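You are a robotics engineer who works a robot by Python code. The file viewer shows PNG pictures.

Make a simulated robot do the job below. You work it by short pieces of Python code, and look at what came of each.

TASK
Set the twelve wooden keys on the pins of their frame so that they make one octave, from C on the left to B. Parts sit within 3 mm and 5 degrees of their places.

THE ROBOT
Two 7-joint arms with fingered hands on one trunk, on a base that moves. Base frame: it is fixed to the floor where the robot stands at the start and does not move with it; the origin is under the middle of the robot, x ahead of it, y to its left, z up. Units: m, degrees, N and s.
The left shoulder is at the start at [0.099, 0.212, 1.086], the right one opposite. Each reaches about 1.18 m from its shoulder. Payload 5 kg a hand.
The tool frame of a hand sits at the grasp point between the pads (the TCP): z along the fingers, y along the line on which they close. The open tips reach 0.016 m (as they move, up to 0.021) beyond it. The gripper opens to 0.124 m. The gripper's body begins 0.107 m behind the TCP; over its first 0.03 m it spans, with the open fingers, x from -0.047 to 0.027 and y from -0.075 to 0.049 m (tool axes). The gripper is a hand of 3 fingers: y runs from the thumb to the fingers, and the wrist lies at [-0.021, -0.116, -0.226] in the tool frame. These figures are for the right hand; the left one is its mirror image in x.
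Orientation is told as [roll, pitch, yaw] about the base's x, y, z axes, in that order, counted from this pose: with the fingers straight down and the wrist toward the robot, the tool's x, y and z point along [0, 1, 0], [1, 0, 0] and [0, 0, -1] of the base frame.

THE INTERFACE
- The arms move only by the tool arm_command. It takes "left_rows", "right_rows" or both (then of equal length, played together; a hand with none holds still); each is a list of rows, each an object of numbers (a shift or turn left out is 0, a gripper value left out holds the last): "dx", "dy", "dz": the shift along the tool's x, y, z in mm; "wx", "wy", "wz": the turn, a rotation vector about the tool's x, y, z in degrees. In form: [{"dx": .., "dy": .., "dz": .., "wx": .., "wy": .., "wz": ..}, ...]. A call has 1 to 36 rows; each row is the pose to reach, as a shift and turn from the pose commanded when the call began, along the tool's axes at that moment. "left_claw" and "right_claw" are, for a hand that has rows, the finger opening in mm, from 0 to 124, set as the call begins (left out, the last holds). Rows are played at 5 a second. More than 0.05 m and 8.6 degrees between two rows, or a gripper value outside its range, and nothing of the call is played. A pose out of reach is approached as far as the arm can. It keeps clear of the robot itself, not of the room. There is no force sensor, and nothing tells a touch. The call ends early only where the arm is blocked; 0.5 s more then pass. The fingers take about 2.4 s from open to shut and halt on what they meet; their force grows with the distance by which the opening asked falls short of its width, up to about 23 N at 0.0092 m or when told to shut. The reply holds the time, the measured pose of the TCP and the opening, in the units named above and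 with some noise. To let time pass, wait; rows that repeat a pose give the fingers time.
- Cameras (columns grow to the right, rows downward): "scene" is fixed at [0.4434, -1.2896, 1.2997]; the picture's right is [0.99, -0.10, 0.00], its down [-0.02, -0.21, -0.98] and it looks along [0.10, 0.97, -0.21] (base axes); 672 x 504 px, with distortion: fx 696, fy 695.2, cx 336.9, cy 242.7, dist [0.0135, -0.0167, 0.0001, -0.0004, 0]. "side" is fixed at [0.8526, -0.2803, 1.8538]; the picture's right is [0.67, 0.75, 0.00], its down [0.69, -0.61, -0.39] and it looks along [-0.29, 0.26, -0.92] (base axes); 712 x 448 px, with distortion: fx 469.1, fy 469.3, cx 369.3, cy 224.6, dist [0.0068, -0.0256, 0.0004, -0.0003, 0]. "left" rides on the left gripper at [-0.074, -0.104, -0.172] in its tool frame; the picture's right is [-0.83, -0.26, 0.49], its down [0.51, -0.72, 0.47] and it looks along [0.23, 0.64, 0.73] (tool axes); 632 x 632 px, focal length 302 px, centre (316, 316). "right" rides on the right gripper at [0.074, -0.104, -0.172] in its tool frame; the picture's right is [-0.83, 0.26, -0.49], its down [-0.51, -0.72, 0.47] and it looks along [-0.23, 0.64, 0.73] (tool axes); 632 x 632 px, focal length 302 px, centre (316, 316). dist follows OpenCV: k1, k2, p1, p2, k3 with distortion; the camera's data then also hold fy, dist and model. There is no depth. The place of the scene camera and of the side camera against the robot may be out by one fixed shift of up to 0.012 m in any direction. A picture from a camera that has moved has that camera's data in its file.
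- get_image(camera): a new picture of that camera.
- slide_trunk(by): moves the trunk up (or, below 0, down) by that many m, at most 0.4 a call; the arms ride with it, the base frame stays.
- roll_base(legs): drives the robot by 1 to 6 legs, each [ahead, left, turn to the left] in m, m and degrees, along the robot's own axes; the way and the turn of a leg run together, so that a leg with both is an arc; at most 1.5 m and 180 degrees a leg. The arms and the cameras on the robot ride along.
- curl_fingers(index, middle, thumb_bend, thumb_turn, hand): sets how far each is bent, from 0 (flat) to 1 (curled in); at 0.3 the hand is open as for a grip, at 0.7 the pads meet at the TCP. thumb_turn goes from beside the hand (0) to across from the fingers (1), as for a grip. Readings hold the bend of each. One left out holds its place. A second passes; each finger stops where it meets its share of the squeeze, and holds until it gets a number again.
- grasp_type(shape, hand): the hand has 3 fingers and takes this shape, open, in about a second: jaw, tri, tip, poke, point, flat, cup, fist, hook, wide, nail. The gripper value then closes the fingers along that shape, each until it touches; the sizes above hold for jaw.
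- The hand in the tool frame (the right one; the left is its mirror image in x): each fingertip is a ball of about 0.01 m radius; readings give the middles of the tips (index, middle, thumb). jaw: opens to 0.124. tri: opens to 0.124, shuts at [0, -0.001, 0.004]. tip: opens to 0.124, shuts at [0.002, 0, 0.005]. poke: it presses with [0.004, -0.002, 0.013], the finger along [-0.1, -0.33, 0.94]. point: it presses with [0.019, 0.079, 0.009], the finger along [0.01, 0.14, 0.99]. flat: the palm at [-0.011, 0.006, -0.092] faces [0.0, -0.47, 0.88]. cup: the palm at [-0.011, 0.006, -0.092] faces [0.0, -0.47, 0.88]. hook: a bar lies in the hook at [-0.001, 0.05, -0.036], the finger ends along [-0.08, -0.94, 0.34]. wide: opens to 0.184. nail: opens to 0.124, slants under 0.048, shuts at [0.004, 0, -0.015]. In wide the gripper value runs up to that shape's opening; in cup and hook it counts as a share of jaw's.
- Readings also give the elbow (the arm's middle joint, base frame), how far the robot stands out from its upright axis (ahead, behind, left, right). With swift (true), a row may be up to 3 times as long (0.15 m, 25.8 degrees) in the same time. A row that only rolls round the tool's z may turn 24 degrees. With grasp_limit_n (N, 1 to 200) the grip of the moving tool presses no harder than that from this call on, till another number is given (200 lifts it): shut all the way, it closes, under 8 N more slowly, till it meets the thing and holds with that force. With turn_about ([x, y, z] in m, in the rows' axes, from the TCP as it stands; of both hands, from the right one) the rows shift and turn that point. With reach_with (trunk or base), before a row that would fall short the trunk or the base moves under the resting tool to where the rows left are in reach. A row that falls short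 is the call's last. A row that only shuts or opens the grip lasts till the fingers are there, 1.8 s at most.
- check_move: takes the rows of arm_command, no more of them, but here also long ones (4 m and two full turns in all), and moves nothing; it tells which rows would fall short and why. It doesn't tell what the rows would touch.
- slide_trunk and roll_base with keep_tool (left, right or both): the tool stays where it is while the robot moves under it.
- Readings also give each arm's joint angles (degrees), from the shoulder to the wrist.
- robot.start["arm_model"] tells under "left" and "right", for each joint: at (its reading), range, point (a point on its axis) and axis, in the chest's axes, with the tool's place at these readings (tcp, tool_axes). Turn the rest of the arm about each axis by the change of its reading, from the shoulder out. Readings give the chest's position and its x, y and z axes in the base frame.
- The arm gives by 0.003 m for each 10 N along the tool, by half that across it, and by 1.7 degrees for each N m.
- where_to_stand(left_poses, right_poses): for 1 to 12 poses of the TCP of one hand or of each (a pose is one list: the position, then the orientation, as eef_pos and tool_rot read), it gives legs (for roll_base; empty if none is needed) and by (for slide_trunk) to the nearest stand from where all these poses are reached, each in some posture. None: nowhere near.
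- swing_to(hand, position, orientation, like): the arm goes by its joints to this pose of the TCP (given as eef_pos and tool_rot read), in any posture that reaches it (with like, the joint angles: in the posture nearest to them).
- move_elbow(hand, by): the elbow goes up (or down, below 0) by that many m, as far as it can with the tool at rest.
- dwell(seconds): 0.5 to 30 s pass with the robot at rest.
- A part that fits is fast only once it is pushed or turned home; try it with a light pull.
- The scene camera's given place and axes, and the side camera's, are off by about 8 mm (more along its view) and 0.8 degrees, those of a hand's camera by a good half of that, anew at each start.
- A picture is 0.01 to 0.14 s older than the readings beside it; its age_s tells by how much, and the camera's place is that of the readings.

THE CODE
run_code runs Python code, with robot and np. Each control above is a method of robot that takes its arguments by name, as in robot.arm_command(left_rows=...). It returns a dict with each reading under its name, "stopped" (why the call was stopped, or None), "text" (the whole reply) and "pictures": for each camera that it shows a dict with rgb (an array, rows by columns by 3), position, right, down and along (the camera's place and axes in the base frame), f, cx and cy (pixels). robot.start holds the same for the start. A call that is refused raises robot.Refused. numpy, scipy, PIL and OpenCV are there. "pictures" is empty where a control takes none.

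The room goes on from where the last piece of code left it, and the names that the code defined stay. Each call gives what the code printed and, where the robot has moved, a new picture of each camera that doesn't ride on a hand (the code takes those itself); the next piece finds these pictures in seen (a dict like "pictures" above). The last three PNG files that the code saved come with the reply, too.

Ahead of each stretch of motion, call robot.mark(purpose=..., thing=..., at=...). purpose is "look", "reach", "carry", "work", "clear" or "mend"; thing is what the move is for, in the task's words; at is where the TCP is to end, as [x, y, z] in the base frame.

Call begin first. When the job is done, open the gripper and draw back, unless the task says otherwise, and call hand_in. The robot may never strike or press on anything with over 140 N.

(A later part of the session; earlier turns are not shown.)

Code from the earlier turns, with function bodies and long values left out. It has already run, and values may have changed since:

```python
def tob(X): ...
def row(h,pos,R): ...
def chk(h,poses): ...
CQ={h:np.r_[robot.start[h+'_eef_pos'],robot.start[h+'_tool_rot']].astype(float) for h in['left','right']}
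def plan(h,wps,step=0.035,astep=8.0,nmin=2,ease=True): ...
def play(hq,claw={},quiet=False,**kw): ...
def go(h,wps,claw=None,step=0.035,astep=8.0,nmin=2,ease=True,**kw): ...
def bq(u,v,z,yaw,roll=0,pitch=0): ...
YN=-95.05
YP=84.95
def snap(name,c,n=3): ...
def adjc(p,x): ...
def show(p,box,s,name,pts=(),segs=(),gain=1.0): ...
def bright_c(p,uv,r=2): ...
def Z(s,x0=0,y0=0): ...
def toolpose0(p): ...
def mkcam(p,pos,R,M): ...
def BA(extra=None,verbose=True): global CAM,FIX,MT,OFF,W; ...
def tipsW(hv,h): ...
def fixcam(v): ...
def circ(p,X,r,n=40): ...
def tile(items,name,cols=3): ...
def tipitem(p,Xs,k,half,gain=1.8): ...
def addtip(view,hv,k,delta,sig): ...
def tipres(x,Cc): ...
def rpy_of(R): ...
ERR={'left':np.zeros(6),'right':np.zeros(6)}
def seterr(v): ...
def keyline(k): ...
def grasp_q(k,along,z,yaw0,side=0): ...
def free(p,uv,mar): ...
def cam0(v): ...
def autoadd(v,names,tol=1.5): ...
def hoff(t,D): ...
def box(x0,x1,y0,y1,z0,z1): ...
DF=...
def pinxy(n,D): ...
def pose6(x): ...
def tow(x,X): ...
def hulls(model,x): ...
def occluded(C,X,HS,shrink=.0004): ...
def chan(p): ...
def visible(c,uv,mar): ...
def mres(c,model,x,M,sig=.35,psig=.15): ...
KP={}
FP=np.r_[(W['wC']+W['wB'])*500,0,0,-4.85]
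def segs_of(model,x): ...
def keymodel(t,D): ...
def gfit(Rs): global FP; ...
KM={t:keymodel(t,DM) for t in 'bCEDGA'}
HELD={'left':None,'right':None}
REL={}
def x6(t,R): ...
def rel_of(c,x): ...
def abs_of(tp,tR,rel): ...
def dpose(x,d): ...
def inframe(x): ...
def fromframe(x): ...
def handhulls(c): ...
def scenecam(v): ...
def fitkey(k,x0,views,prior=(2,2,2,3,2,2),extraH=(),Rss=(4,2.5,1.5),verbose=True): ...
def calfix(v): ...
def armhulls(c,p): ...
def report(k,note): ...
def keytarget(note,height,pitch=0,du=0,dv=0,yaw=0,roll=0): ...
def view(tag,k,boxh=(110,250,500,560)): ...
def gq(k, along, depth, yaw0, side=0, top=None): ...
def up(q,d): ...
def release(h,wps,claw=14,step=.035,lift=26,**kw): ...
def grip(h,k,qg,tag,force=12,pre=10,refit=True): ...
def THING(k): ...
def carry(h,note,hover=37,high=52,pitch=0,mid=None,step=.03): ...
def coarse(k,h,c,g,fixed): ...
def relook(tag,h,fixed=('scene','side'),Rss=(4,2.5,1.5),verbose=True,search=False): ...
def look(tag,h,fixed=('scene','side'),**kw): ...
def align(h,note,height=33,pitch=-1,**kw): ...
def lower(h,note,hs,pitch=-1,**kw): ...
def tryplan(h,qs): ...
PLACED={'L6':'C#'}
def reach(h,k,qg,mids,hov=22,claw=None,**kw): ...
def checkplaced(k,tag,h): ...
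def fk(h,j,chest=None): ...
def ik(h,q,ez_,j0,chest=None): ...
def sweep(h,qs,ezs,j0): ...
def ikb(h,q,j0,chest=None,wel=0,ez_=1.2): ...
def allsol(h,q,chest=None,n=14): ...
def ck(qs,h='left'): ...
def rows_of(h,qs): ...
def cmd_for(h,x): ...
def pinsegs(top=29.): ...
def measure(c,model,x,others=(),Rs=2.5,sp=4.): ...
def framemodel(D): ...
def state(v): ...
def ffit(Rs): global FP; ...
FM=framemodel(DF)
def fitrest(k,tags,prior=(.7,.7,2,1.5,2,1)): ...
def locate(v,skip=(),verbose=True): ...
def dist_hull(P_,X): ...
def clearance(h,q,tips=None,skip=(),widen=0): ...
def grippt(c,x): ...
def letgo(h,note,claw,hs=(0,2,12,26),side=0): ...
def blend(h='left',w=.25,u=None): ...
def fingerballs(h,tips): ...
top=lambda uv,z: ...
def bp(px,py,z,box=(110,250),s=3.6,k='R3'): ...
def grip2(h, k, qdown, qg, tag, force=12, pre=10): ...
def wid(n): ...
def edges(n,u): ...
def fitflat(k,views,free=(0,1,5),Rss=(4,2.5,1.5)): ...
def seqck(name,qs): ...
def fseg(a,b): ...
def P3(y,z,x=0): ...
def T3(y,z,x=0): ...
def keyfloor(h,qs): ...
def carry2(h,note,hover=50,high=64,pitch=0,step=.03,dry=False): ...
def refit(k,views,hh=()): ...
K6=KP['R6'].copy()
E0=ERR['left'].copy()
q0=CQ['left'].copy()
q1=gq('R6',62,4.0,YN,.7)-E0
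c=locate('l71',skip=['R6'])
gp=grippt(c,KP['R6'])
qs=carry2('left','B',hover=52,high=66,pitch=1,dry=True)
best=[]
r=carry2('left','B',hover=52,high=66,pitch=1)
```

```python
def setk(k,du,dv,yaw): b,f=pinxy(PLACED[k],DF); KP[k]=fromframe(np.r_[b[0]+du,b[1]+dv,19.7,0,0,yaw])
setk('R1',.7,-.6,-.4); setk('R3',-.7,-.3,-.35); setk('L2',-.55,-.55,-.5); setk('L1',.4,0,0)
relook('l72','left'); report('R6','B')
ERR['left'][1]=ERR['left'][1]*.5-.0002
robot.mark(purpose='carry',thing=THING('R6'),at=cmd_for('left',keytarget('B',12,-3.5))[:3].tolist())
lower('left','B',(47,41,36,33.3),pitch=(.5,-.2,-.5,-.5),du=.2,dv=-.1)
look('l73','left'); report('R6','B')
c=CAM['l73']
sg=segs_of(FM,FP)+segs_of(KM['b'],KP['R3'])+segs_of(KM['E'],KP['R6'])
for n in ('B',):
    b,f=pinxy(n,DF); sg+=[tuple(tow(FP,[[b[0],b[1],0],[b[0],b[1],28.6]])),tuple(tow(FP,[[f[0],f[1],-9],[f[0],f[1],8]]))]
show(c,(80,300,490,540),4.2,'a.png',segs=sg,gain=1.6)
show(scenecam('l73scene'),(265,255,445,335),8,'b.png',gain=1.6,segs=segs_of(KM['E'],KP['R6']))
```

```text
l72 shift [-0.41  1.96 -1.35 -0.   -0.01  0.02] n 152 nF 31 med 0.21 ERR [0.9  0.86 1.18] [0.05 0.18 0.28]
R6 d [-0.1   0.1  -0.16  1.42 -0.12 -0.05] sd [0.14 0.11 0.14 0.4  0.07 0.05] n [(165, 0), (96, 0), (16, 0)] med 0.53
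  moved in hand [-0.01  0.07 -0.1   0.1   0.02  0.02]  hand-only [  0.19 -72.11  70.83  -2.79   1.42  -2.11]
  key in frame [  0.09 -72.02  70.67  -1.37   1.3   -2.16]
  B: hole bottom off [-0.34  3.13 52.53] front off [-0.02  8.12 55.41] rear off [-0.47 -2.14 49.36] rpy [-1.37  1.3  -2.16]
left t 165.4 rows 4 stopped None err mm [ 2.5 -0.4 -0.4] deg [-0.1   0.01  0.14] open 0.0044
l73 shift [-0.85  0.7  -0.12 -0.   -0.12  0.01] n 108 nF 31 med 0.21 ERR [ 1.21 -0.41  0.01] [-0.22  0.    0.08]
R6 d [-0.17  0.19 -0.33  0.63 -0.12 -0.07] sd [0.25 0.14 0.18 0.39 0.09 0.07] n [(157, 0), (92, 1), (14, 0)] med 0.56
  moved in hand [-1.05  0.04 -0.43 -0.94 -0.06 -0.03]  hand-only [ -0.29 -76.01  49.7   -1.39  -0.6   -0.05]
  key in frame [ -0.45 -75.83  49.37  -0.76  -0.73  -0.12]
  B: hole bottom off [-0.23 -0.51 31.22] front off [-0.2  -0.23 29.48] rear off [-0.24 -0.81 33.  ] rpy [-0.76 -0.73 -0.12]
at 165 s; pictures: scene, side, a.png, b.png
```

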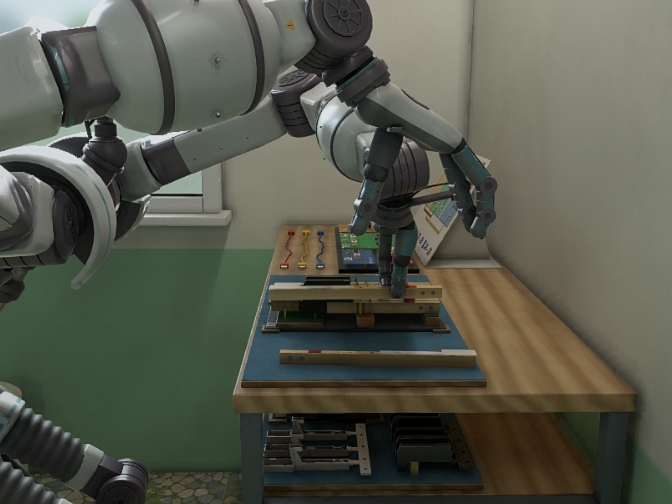

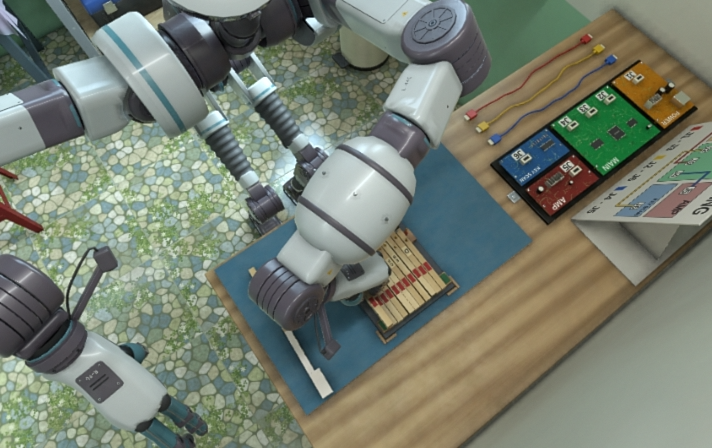

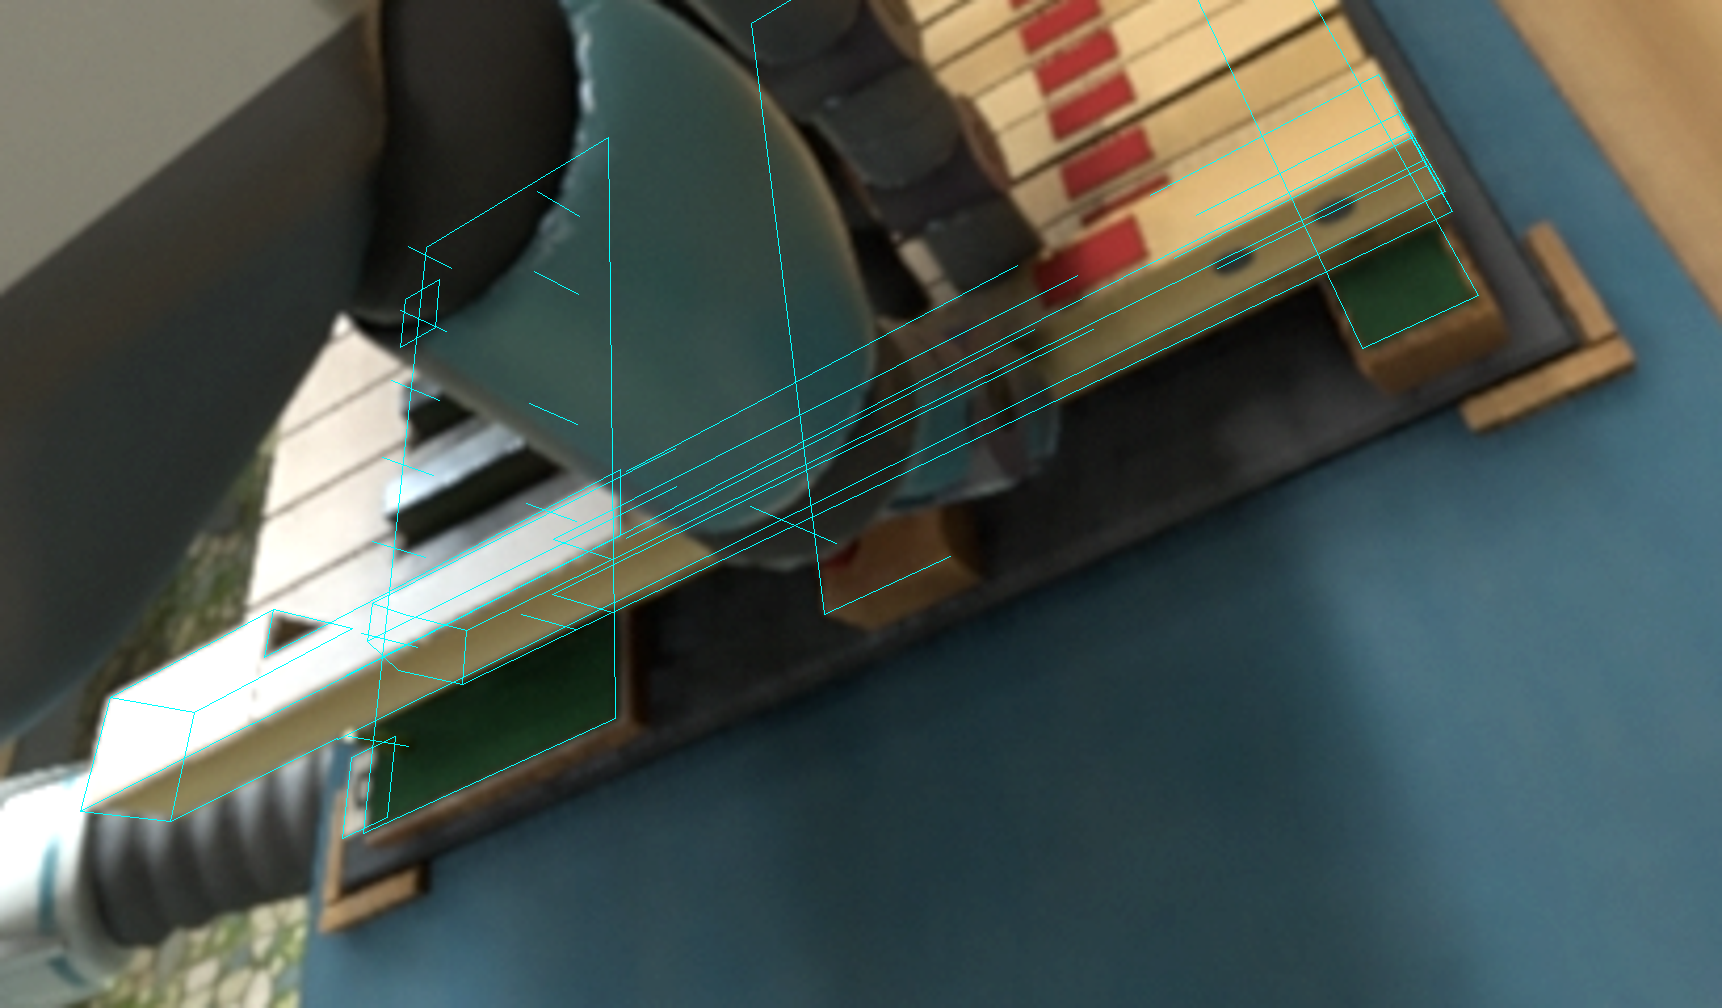

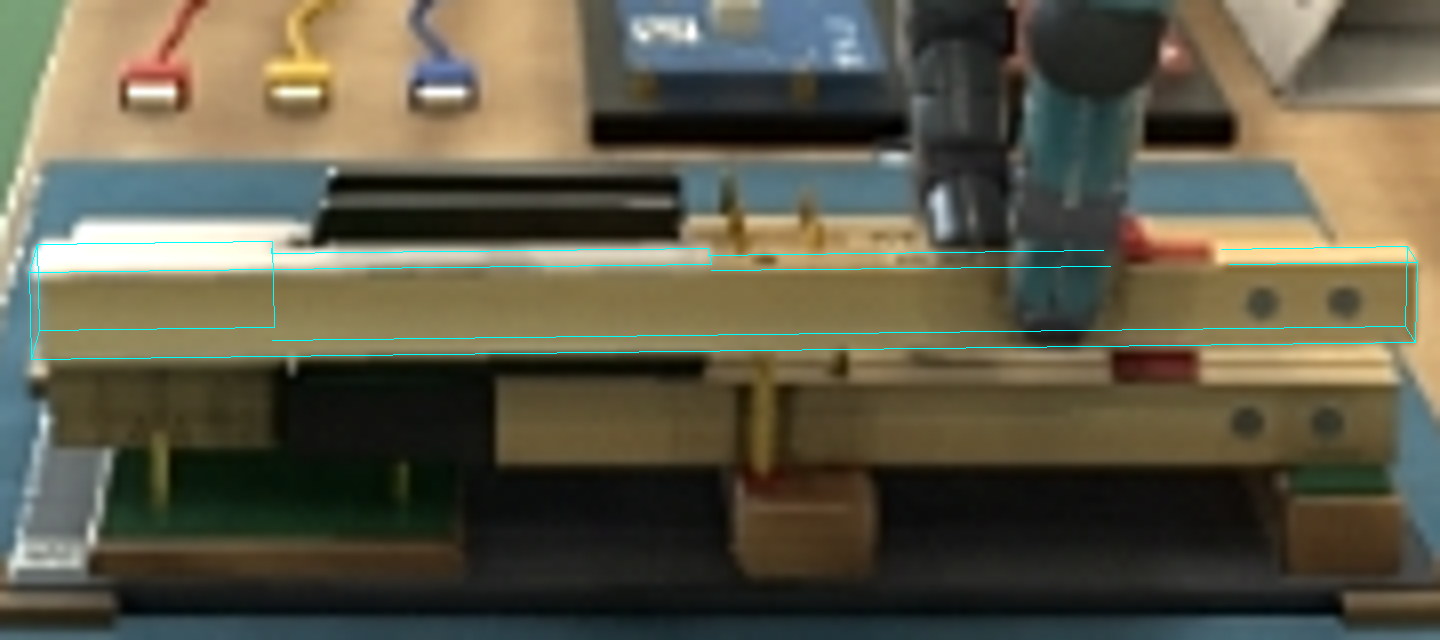

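```python
ERR['left'][2]=.0004
lower('left','B',(30.3,28,25.5,23.5),pitch=(-.6,-.6,-.6,-.6),du=.2,dv=-.1,yaw=-.02)
look('l74','left'); report('R6','B'); view('l74','R6',(60,250,560,600))
```

```text
left t 166.5 rows 4 stopped None err mm [ 1.8 -0.9  1.3] deg [-0.1   0.07  0.03] open 0.0043
l74 shift [-0.88  0.54  0.35 -0.   -0.01  0.01] n 108 nF 32 med 0.24 ERR [ 1.31 -0.98  1.45] [-0.11  0.04  0.  ]
R6 d [-0.5   0.52 -0.83  0.46 -0.02 -0.01] sd [0.24 0.15 0.18 0.4  0.1  0.07] n [(164, 0), (96, 1), (16, 0)] med 0.55
  moved in hand [-0.24  0.93 -0.43 -0.83 -0.19 -0.81]  hand-only [  0.38 -75.61  43.13  -1.33  -0.66  -0.9 ]
  key in frame [ -0.1  -75.1   42.28  -0.87  -0.68  -0.91]
  B: hole bottom off [ 0.11  0.19 24.14] front off [ 0.22  2.28 22.49] rear off [ 0.08 -2.02 25.79] rpy [-0.87 -0.68 -0.91]
at 167 s; pictures: scene, side, a.png, b.png
```

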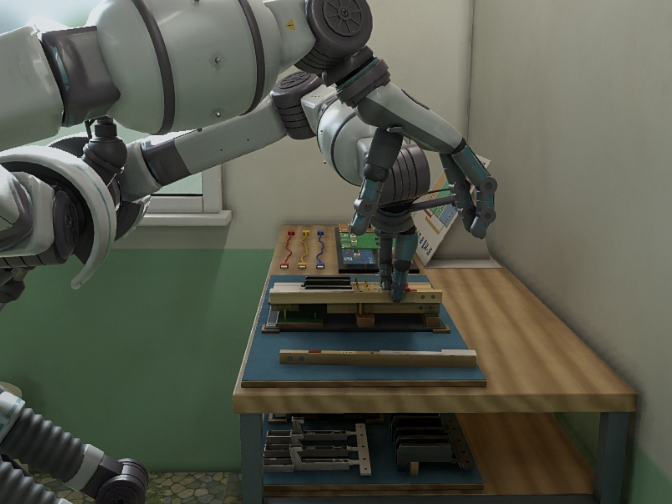

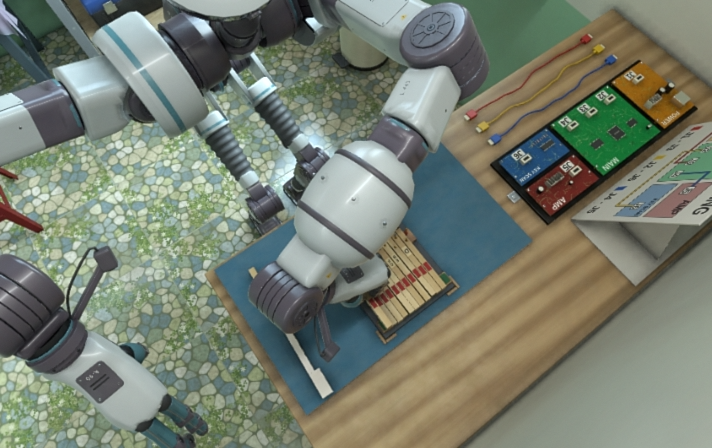

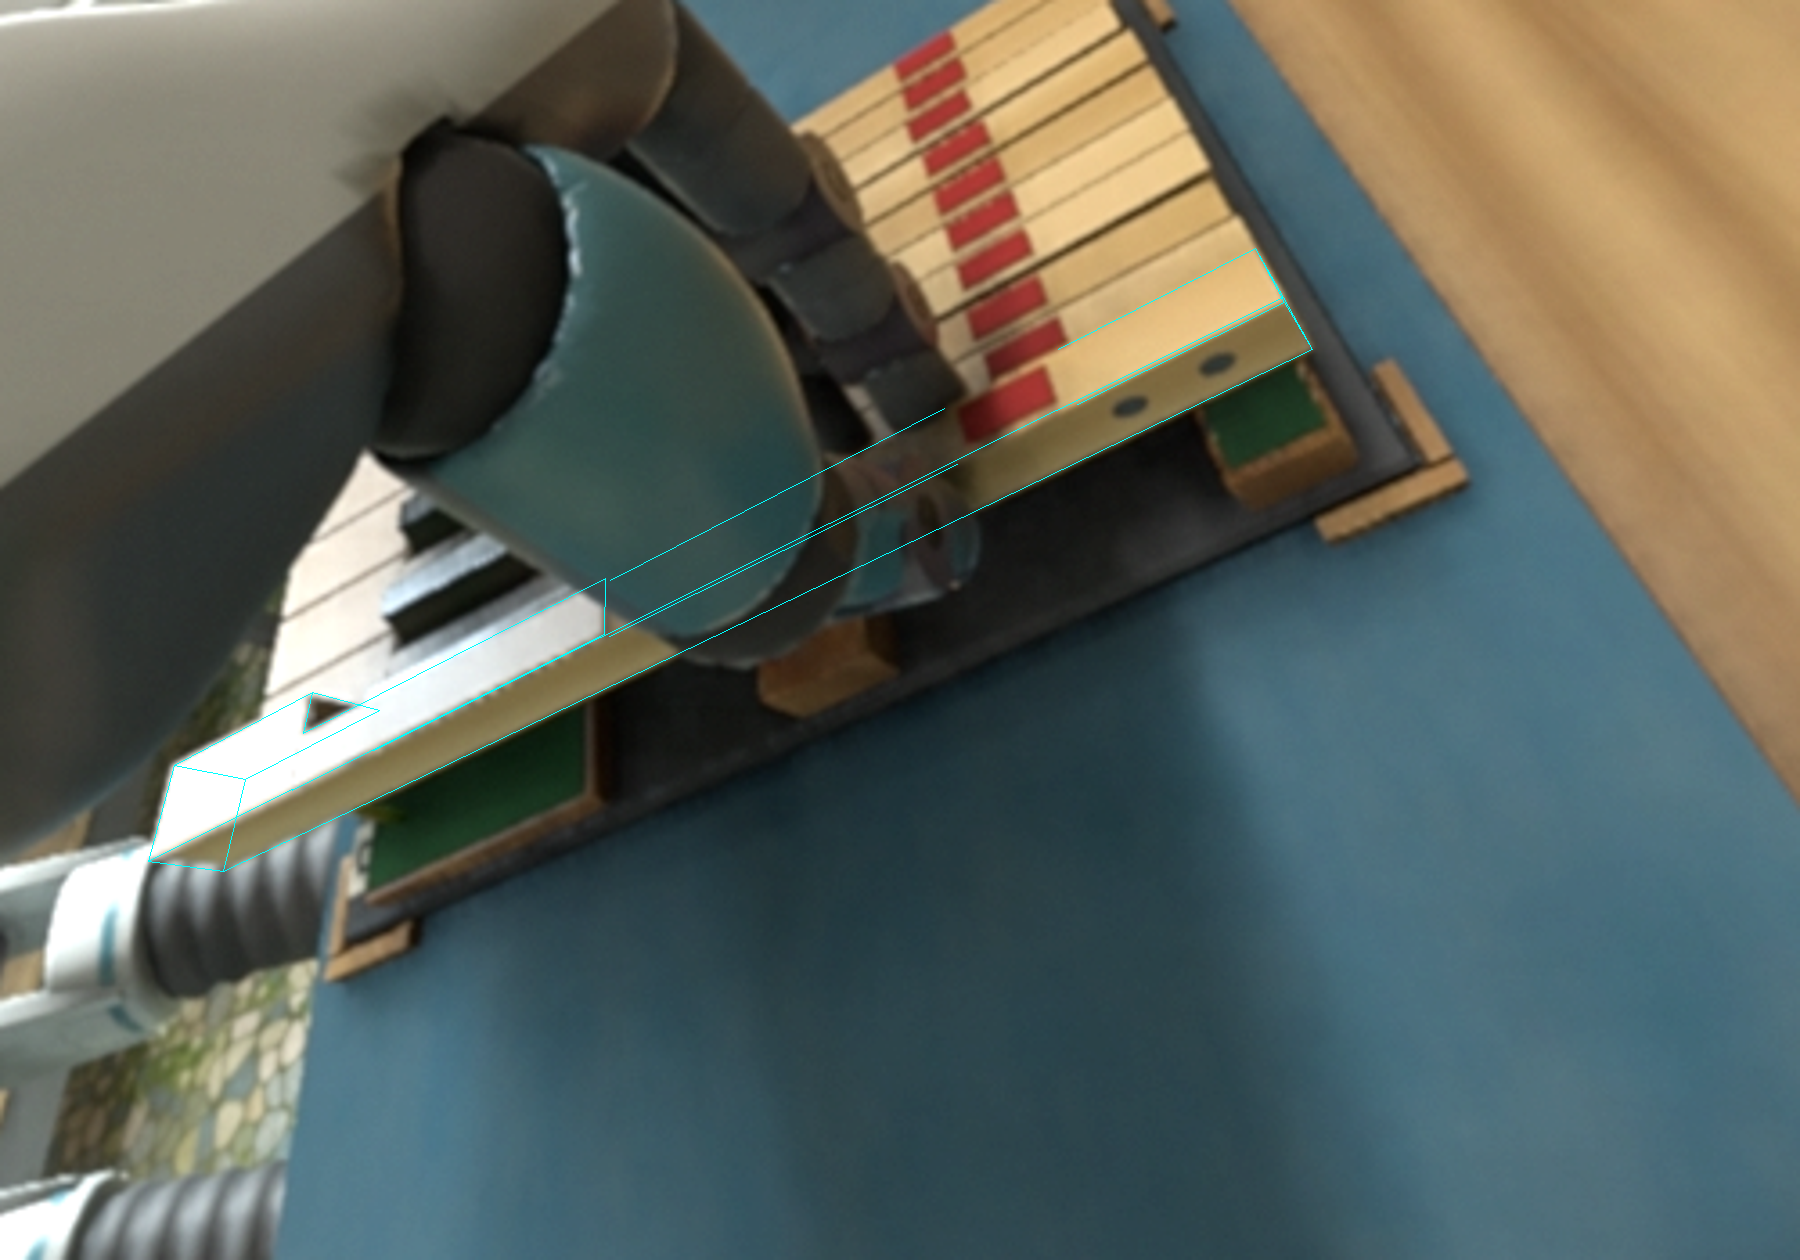

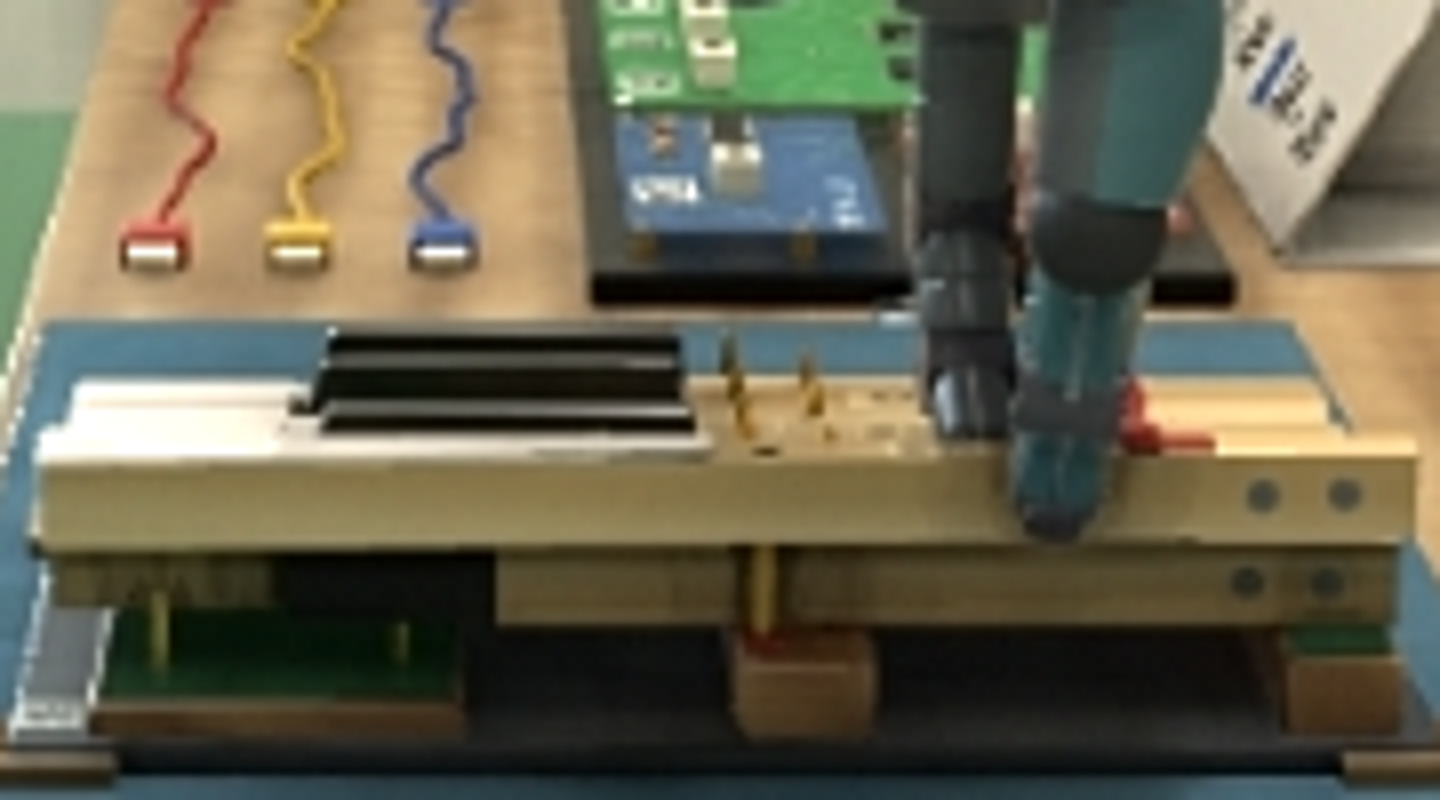

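```python
lower('left','B',(23.8,23.2),pitch=(-.6,-.55),du=.2,dv=.4,yaw=.1)
look('l75','left'); report('R6','B')
```

```text
left t 167.2 rows 2 stopped None err mm [2.6 0.4 1.2] deg [-0.19 -0.05  0.02] open 0.0043
l75 shift [-0.75  0.77 -0.05  0.   -0.03  0.03] n 111 nF 27 med 0.24 ERR [ 1.62 -0.2   0.43] [-0.21 -0.07  0.06]
R6 d [-0.24 -0.29  0.39  0.69 -0.39 -0.26] sd [0.3  0.14 0.17 0.38 0.1  0.07] n [(155, 0), (99, 1), (16, 0)] med 0.52
  moved in hand [-0.01 -0.64  0.38 -0.02 -0.31  0.2 ]  hand-only [  0.67 -74.87  40.18  -0.61  -0.54   0.72]
  key in frame [  0.43 -75.16  40.57   0.09  -0.94   0.46]
  B: hole bottom off [ 0.73  0.44 22.43] front off [ 0.71 -0.63 20.26] rear off [ 0.71  1.56 24.72] rpy [ 0.09 -0.94  0.46]
at 167 s; pictures: scene, side
```

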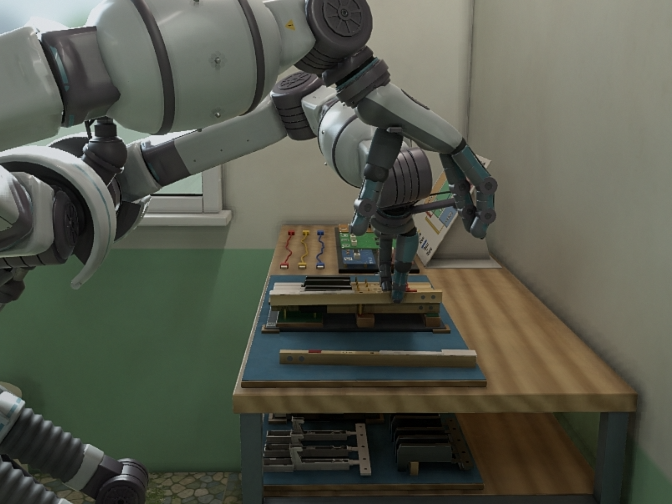

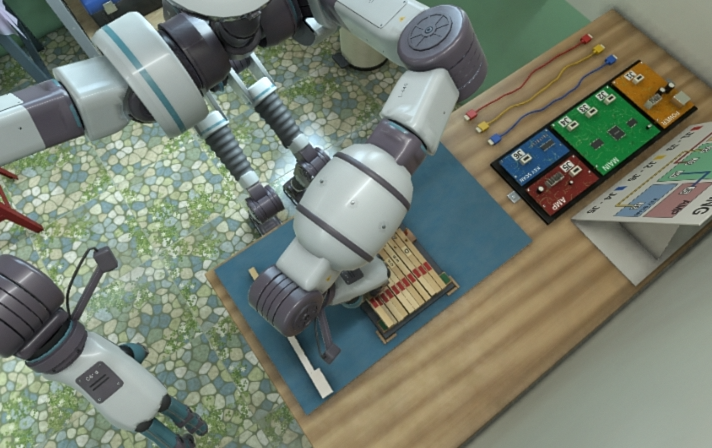

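```python
ERR['left'][2]=.0008
lower('left','B',(21,19,17.3),pitch=(-1.4,-2.1,-2.7),du=.5,dv=.35,yaw=.15)
look('l76','left'); report('R6','B'); view('l76','R6',(60,250,560,600))
for hh,p_ in ((15,-4.2),(14,-4.3),(13,-4.2),(12,-4)): print(hh,clearance('left',cmd_for('left',keytarget('B',hh,p_))+ERR['left']))
```

```text
left t 168.2 rows 3 stopped None err mm [ 1.6 -1.  -0.7] deg [ 0.18 -0.12  0.4 ] open 0.0046
l76 shift [-0.7   1.43  0.36  0.   -0.01  0.02] n 116 nF 25 med 0.22 ERR [ 1.36 -0.75 -0.08] [ 0.21 -0.13  0.3 ]
R6 d [-0.32  0.22 -0.37  0.58 -0.11 -0.07] sd [0.28 0.13 0.16 0.38 0.08 0.06] n [(160, 0), (93, 0), (15, 0)] med 0.41
  moved in hand [ 0.2   0.61 -0.41  0.17 -0.53 -0.76]  hand-only [ -0.06 -75.69  34.95  -0.34  -2.71  -0.25]
  key in frame [ -0.37 -75.46  34.56   0.25  -2.82  -0.33]
  B: hole bottom off [ 0.52  0.17 16.43] front off [0.71 0.93 9.94] rear off [ 0.35 -0.63 23.31] rpy [ 0.25 -2.82 -0.33]
15 {('index', 'A#'): np.float64(4.2), ('middle', 'A'): np.float64(4.1), ('middle', 'A#'): np.float64(2.5)}
14 {('index', 'A#'): np.float64(3.3), ('index', 'A'): np.float64(5.6), ('middle', 'A'): np.float64(3.2), ('middle', 'A#'): np.float64(1.6)}
13 {('index', 'A#'): np.float64(2.2), ('index', 'A'): np.float64(4.5), ('middle', 'A'): np.float64(2.2), ('middle', 'A#'): np.float64(0.5)}
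12 {('index', 'A'): np.float64(3.4), ('index', 'A#'): np.float64(1.0), ('middle', 'A'): np.float64(1.3), ('middle', 'A#'): np.float64(-0.6)}
at 168 s; pictures: scene, side, a.png, b.png
```

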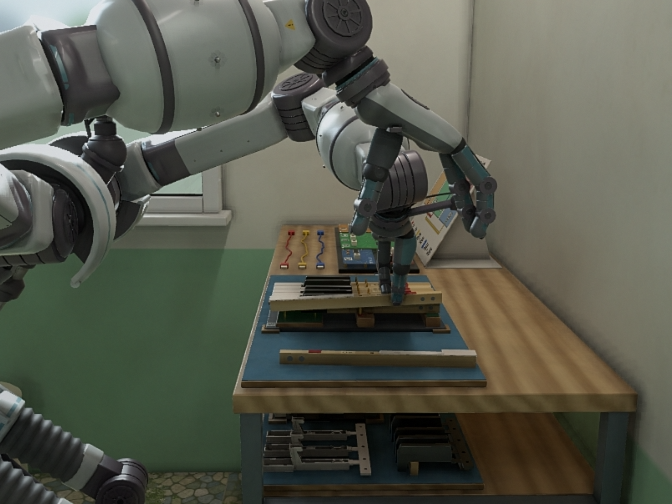

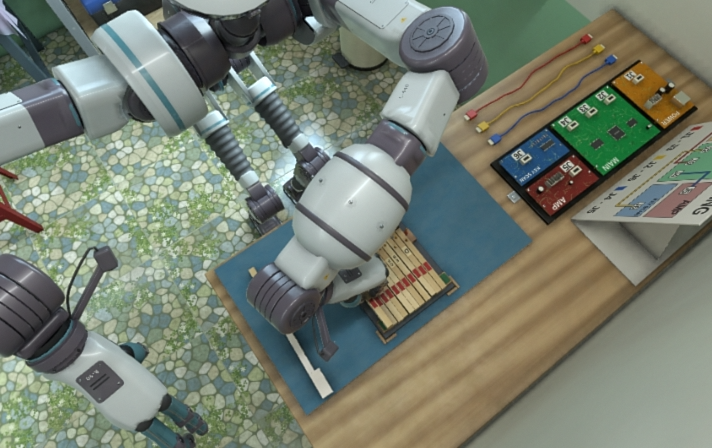

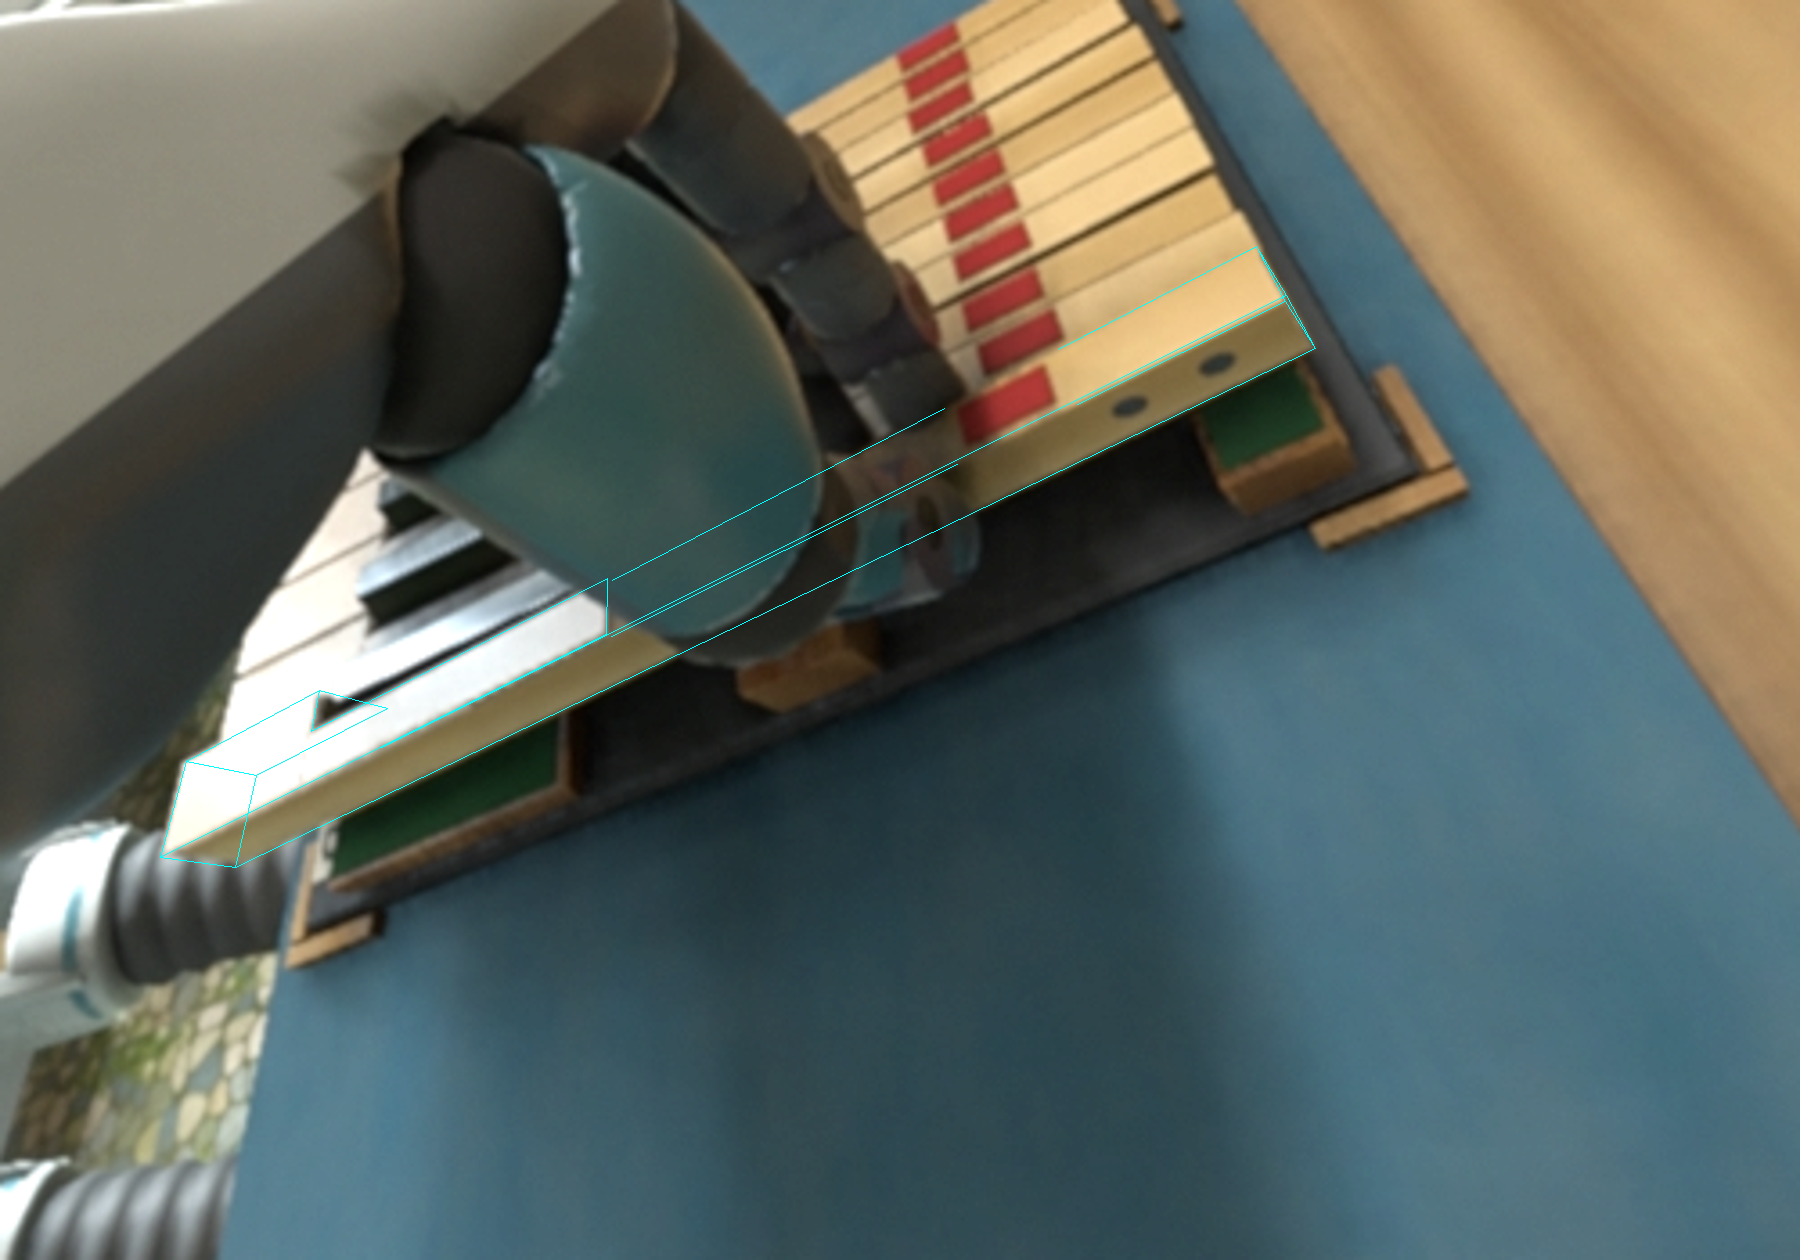

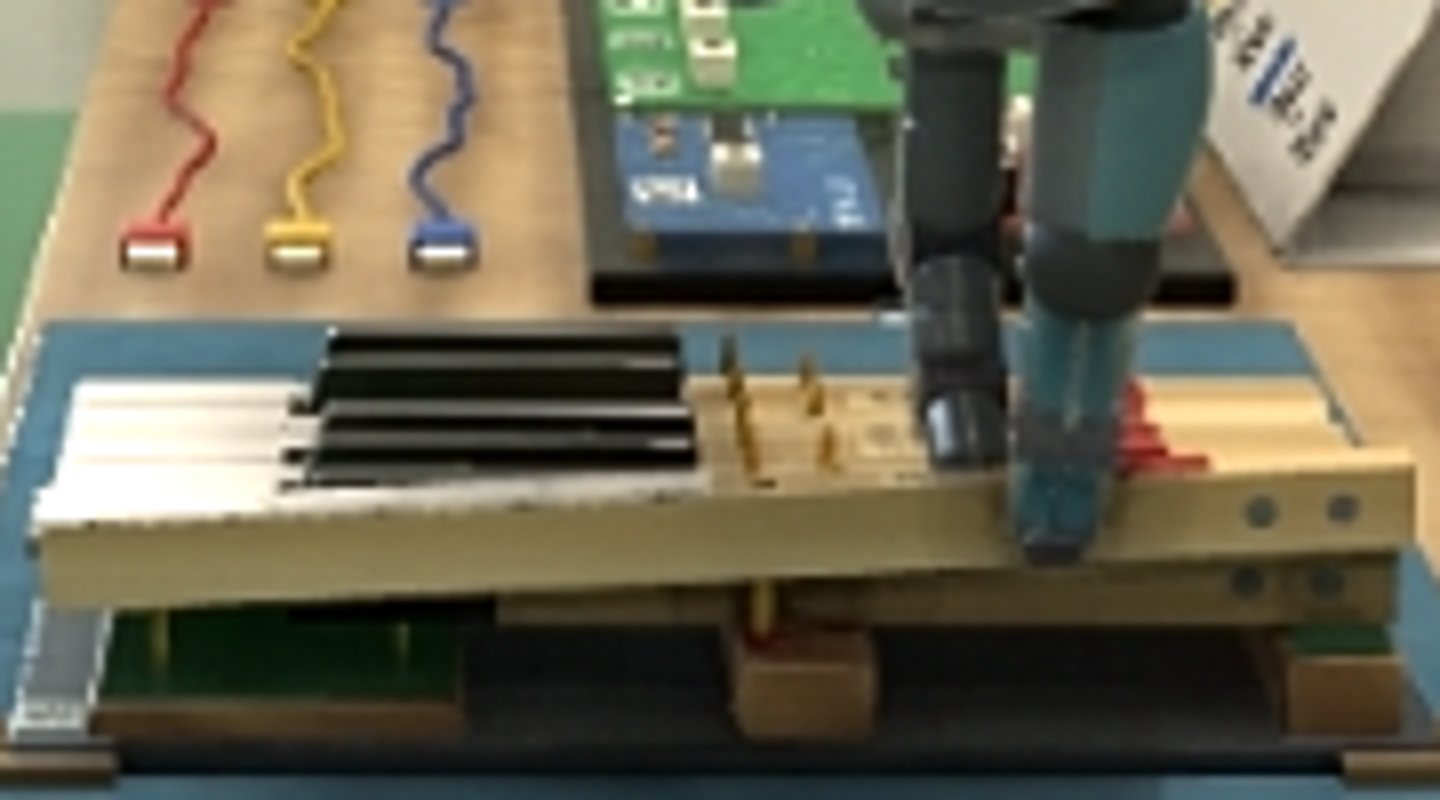

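```python
ERR['left'][2]=.0003
lower('left','B',(15.3,14.2,13.5),pitch=(-3.3,-3.8,-4.1),du=.6,dv=.35,yaw=-.08)
look('l77','left'); report('R6','B'); view('l77','R6',(60,250,560,600))
print(clearance('left',np.r_[CAM['l77']['tp'],rpy_of(CAM['l77']['tR'])]))
c5=[up(CQ['left'],24),bq(20,-150,975,YP),up(gq('R5',58,3.9,YP,.6),22),gq('R5',58,3.9,YP,.6),up(gq('R5',58,3.9,YP,.6),80),bq(0,-80,1005,-5),bq(60,75,1000,YN),bq(60,75,950,YN)]
print(gq('R5',58,3.9,YP,.6).round(3),ck(c5))
```

```text
left t 169.3 rows 3 stopped None err mm [ 1.8 -2.3  1. ] deg [-0.05  0.16  0.18] open 0.0046
l77 shift [-1.25  1.32 -0.47 -0.   -0.01  0.01] n 116 nF 24 med 0.23 ERR [ 0.88 -1.2   0.41] [-0.07  0.15  0.23]
R6 d [-0.06  0.43 -0.75  0.34 -0.11 -0.05] sd [0.28 0.14 0.17 0.38 0.09 0.07] n [(142, 0), (87, 0), (16, 0)] med 0.36
  moved in hand [ 0.62  0.09 -0.73 -0.03 -0.44 -0.02]  hand-only [ -0.44 -75.96  31.48  -0.63  -4.72  -0.12]
  key in frame [ -0.44 -75.54  30.73  -0.29  -4.83  -0.17]
  B: hole bottom off [ 1.09 -0.07 12.64] front off [1.58 0.33 1.46] rear off [ 0.59 -0.49 24.42] rpy [-0.29 -4.83 -0.17]
{('index', 'A#'): np.float64(2.6), ('index', 'A'): np.float64(5.0), ('middle', 'A'): np.float64(2.7), ('middle', 'A#'): np.float64(0.9)}
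[ 0.554 -0.285  0.912  0.     0.    82.014] every row is in reach
at 169 s; pictures: scene, side, a.png, b.png
```

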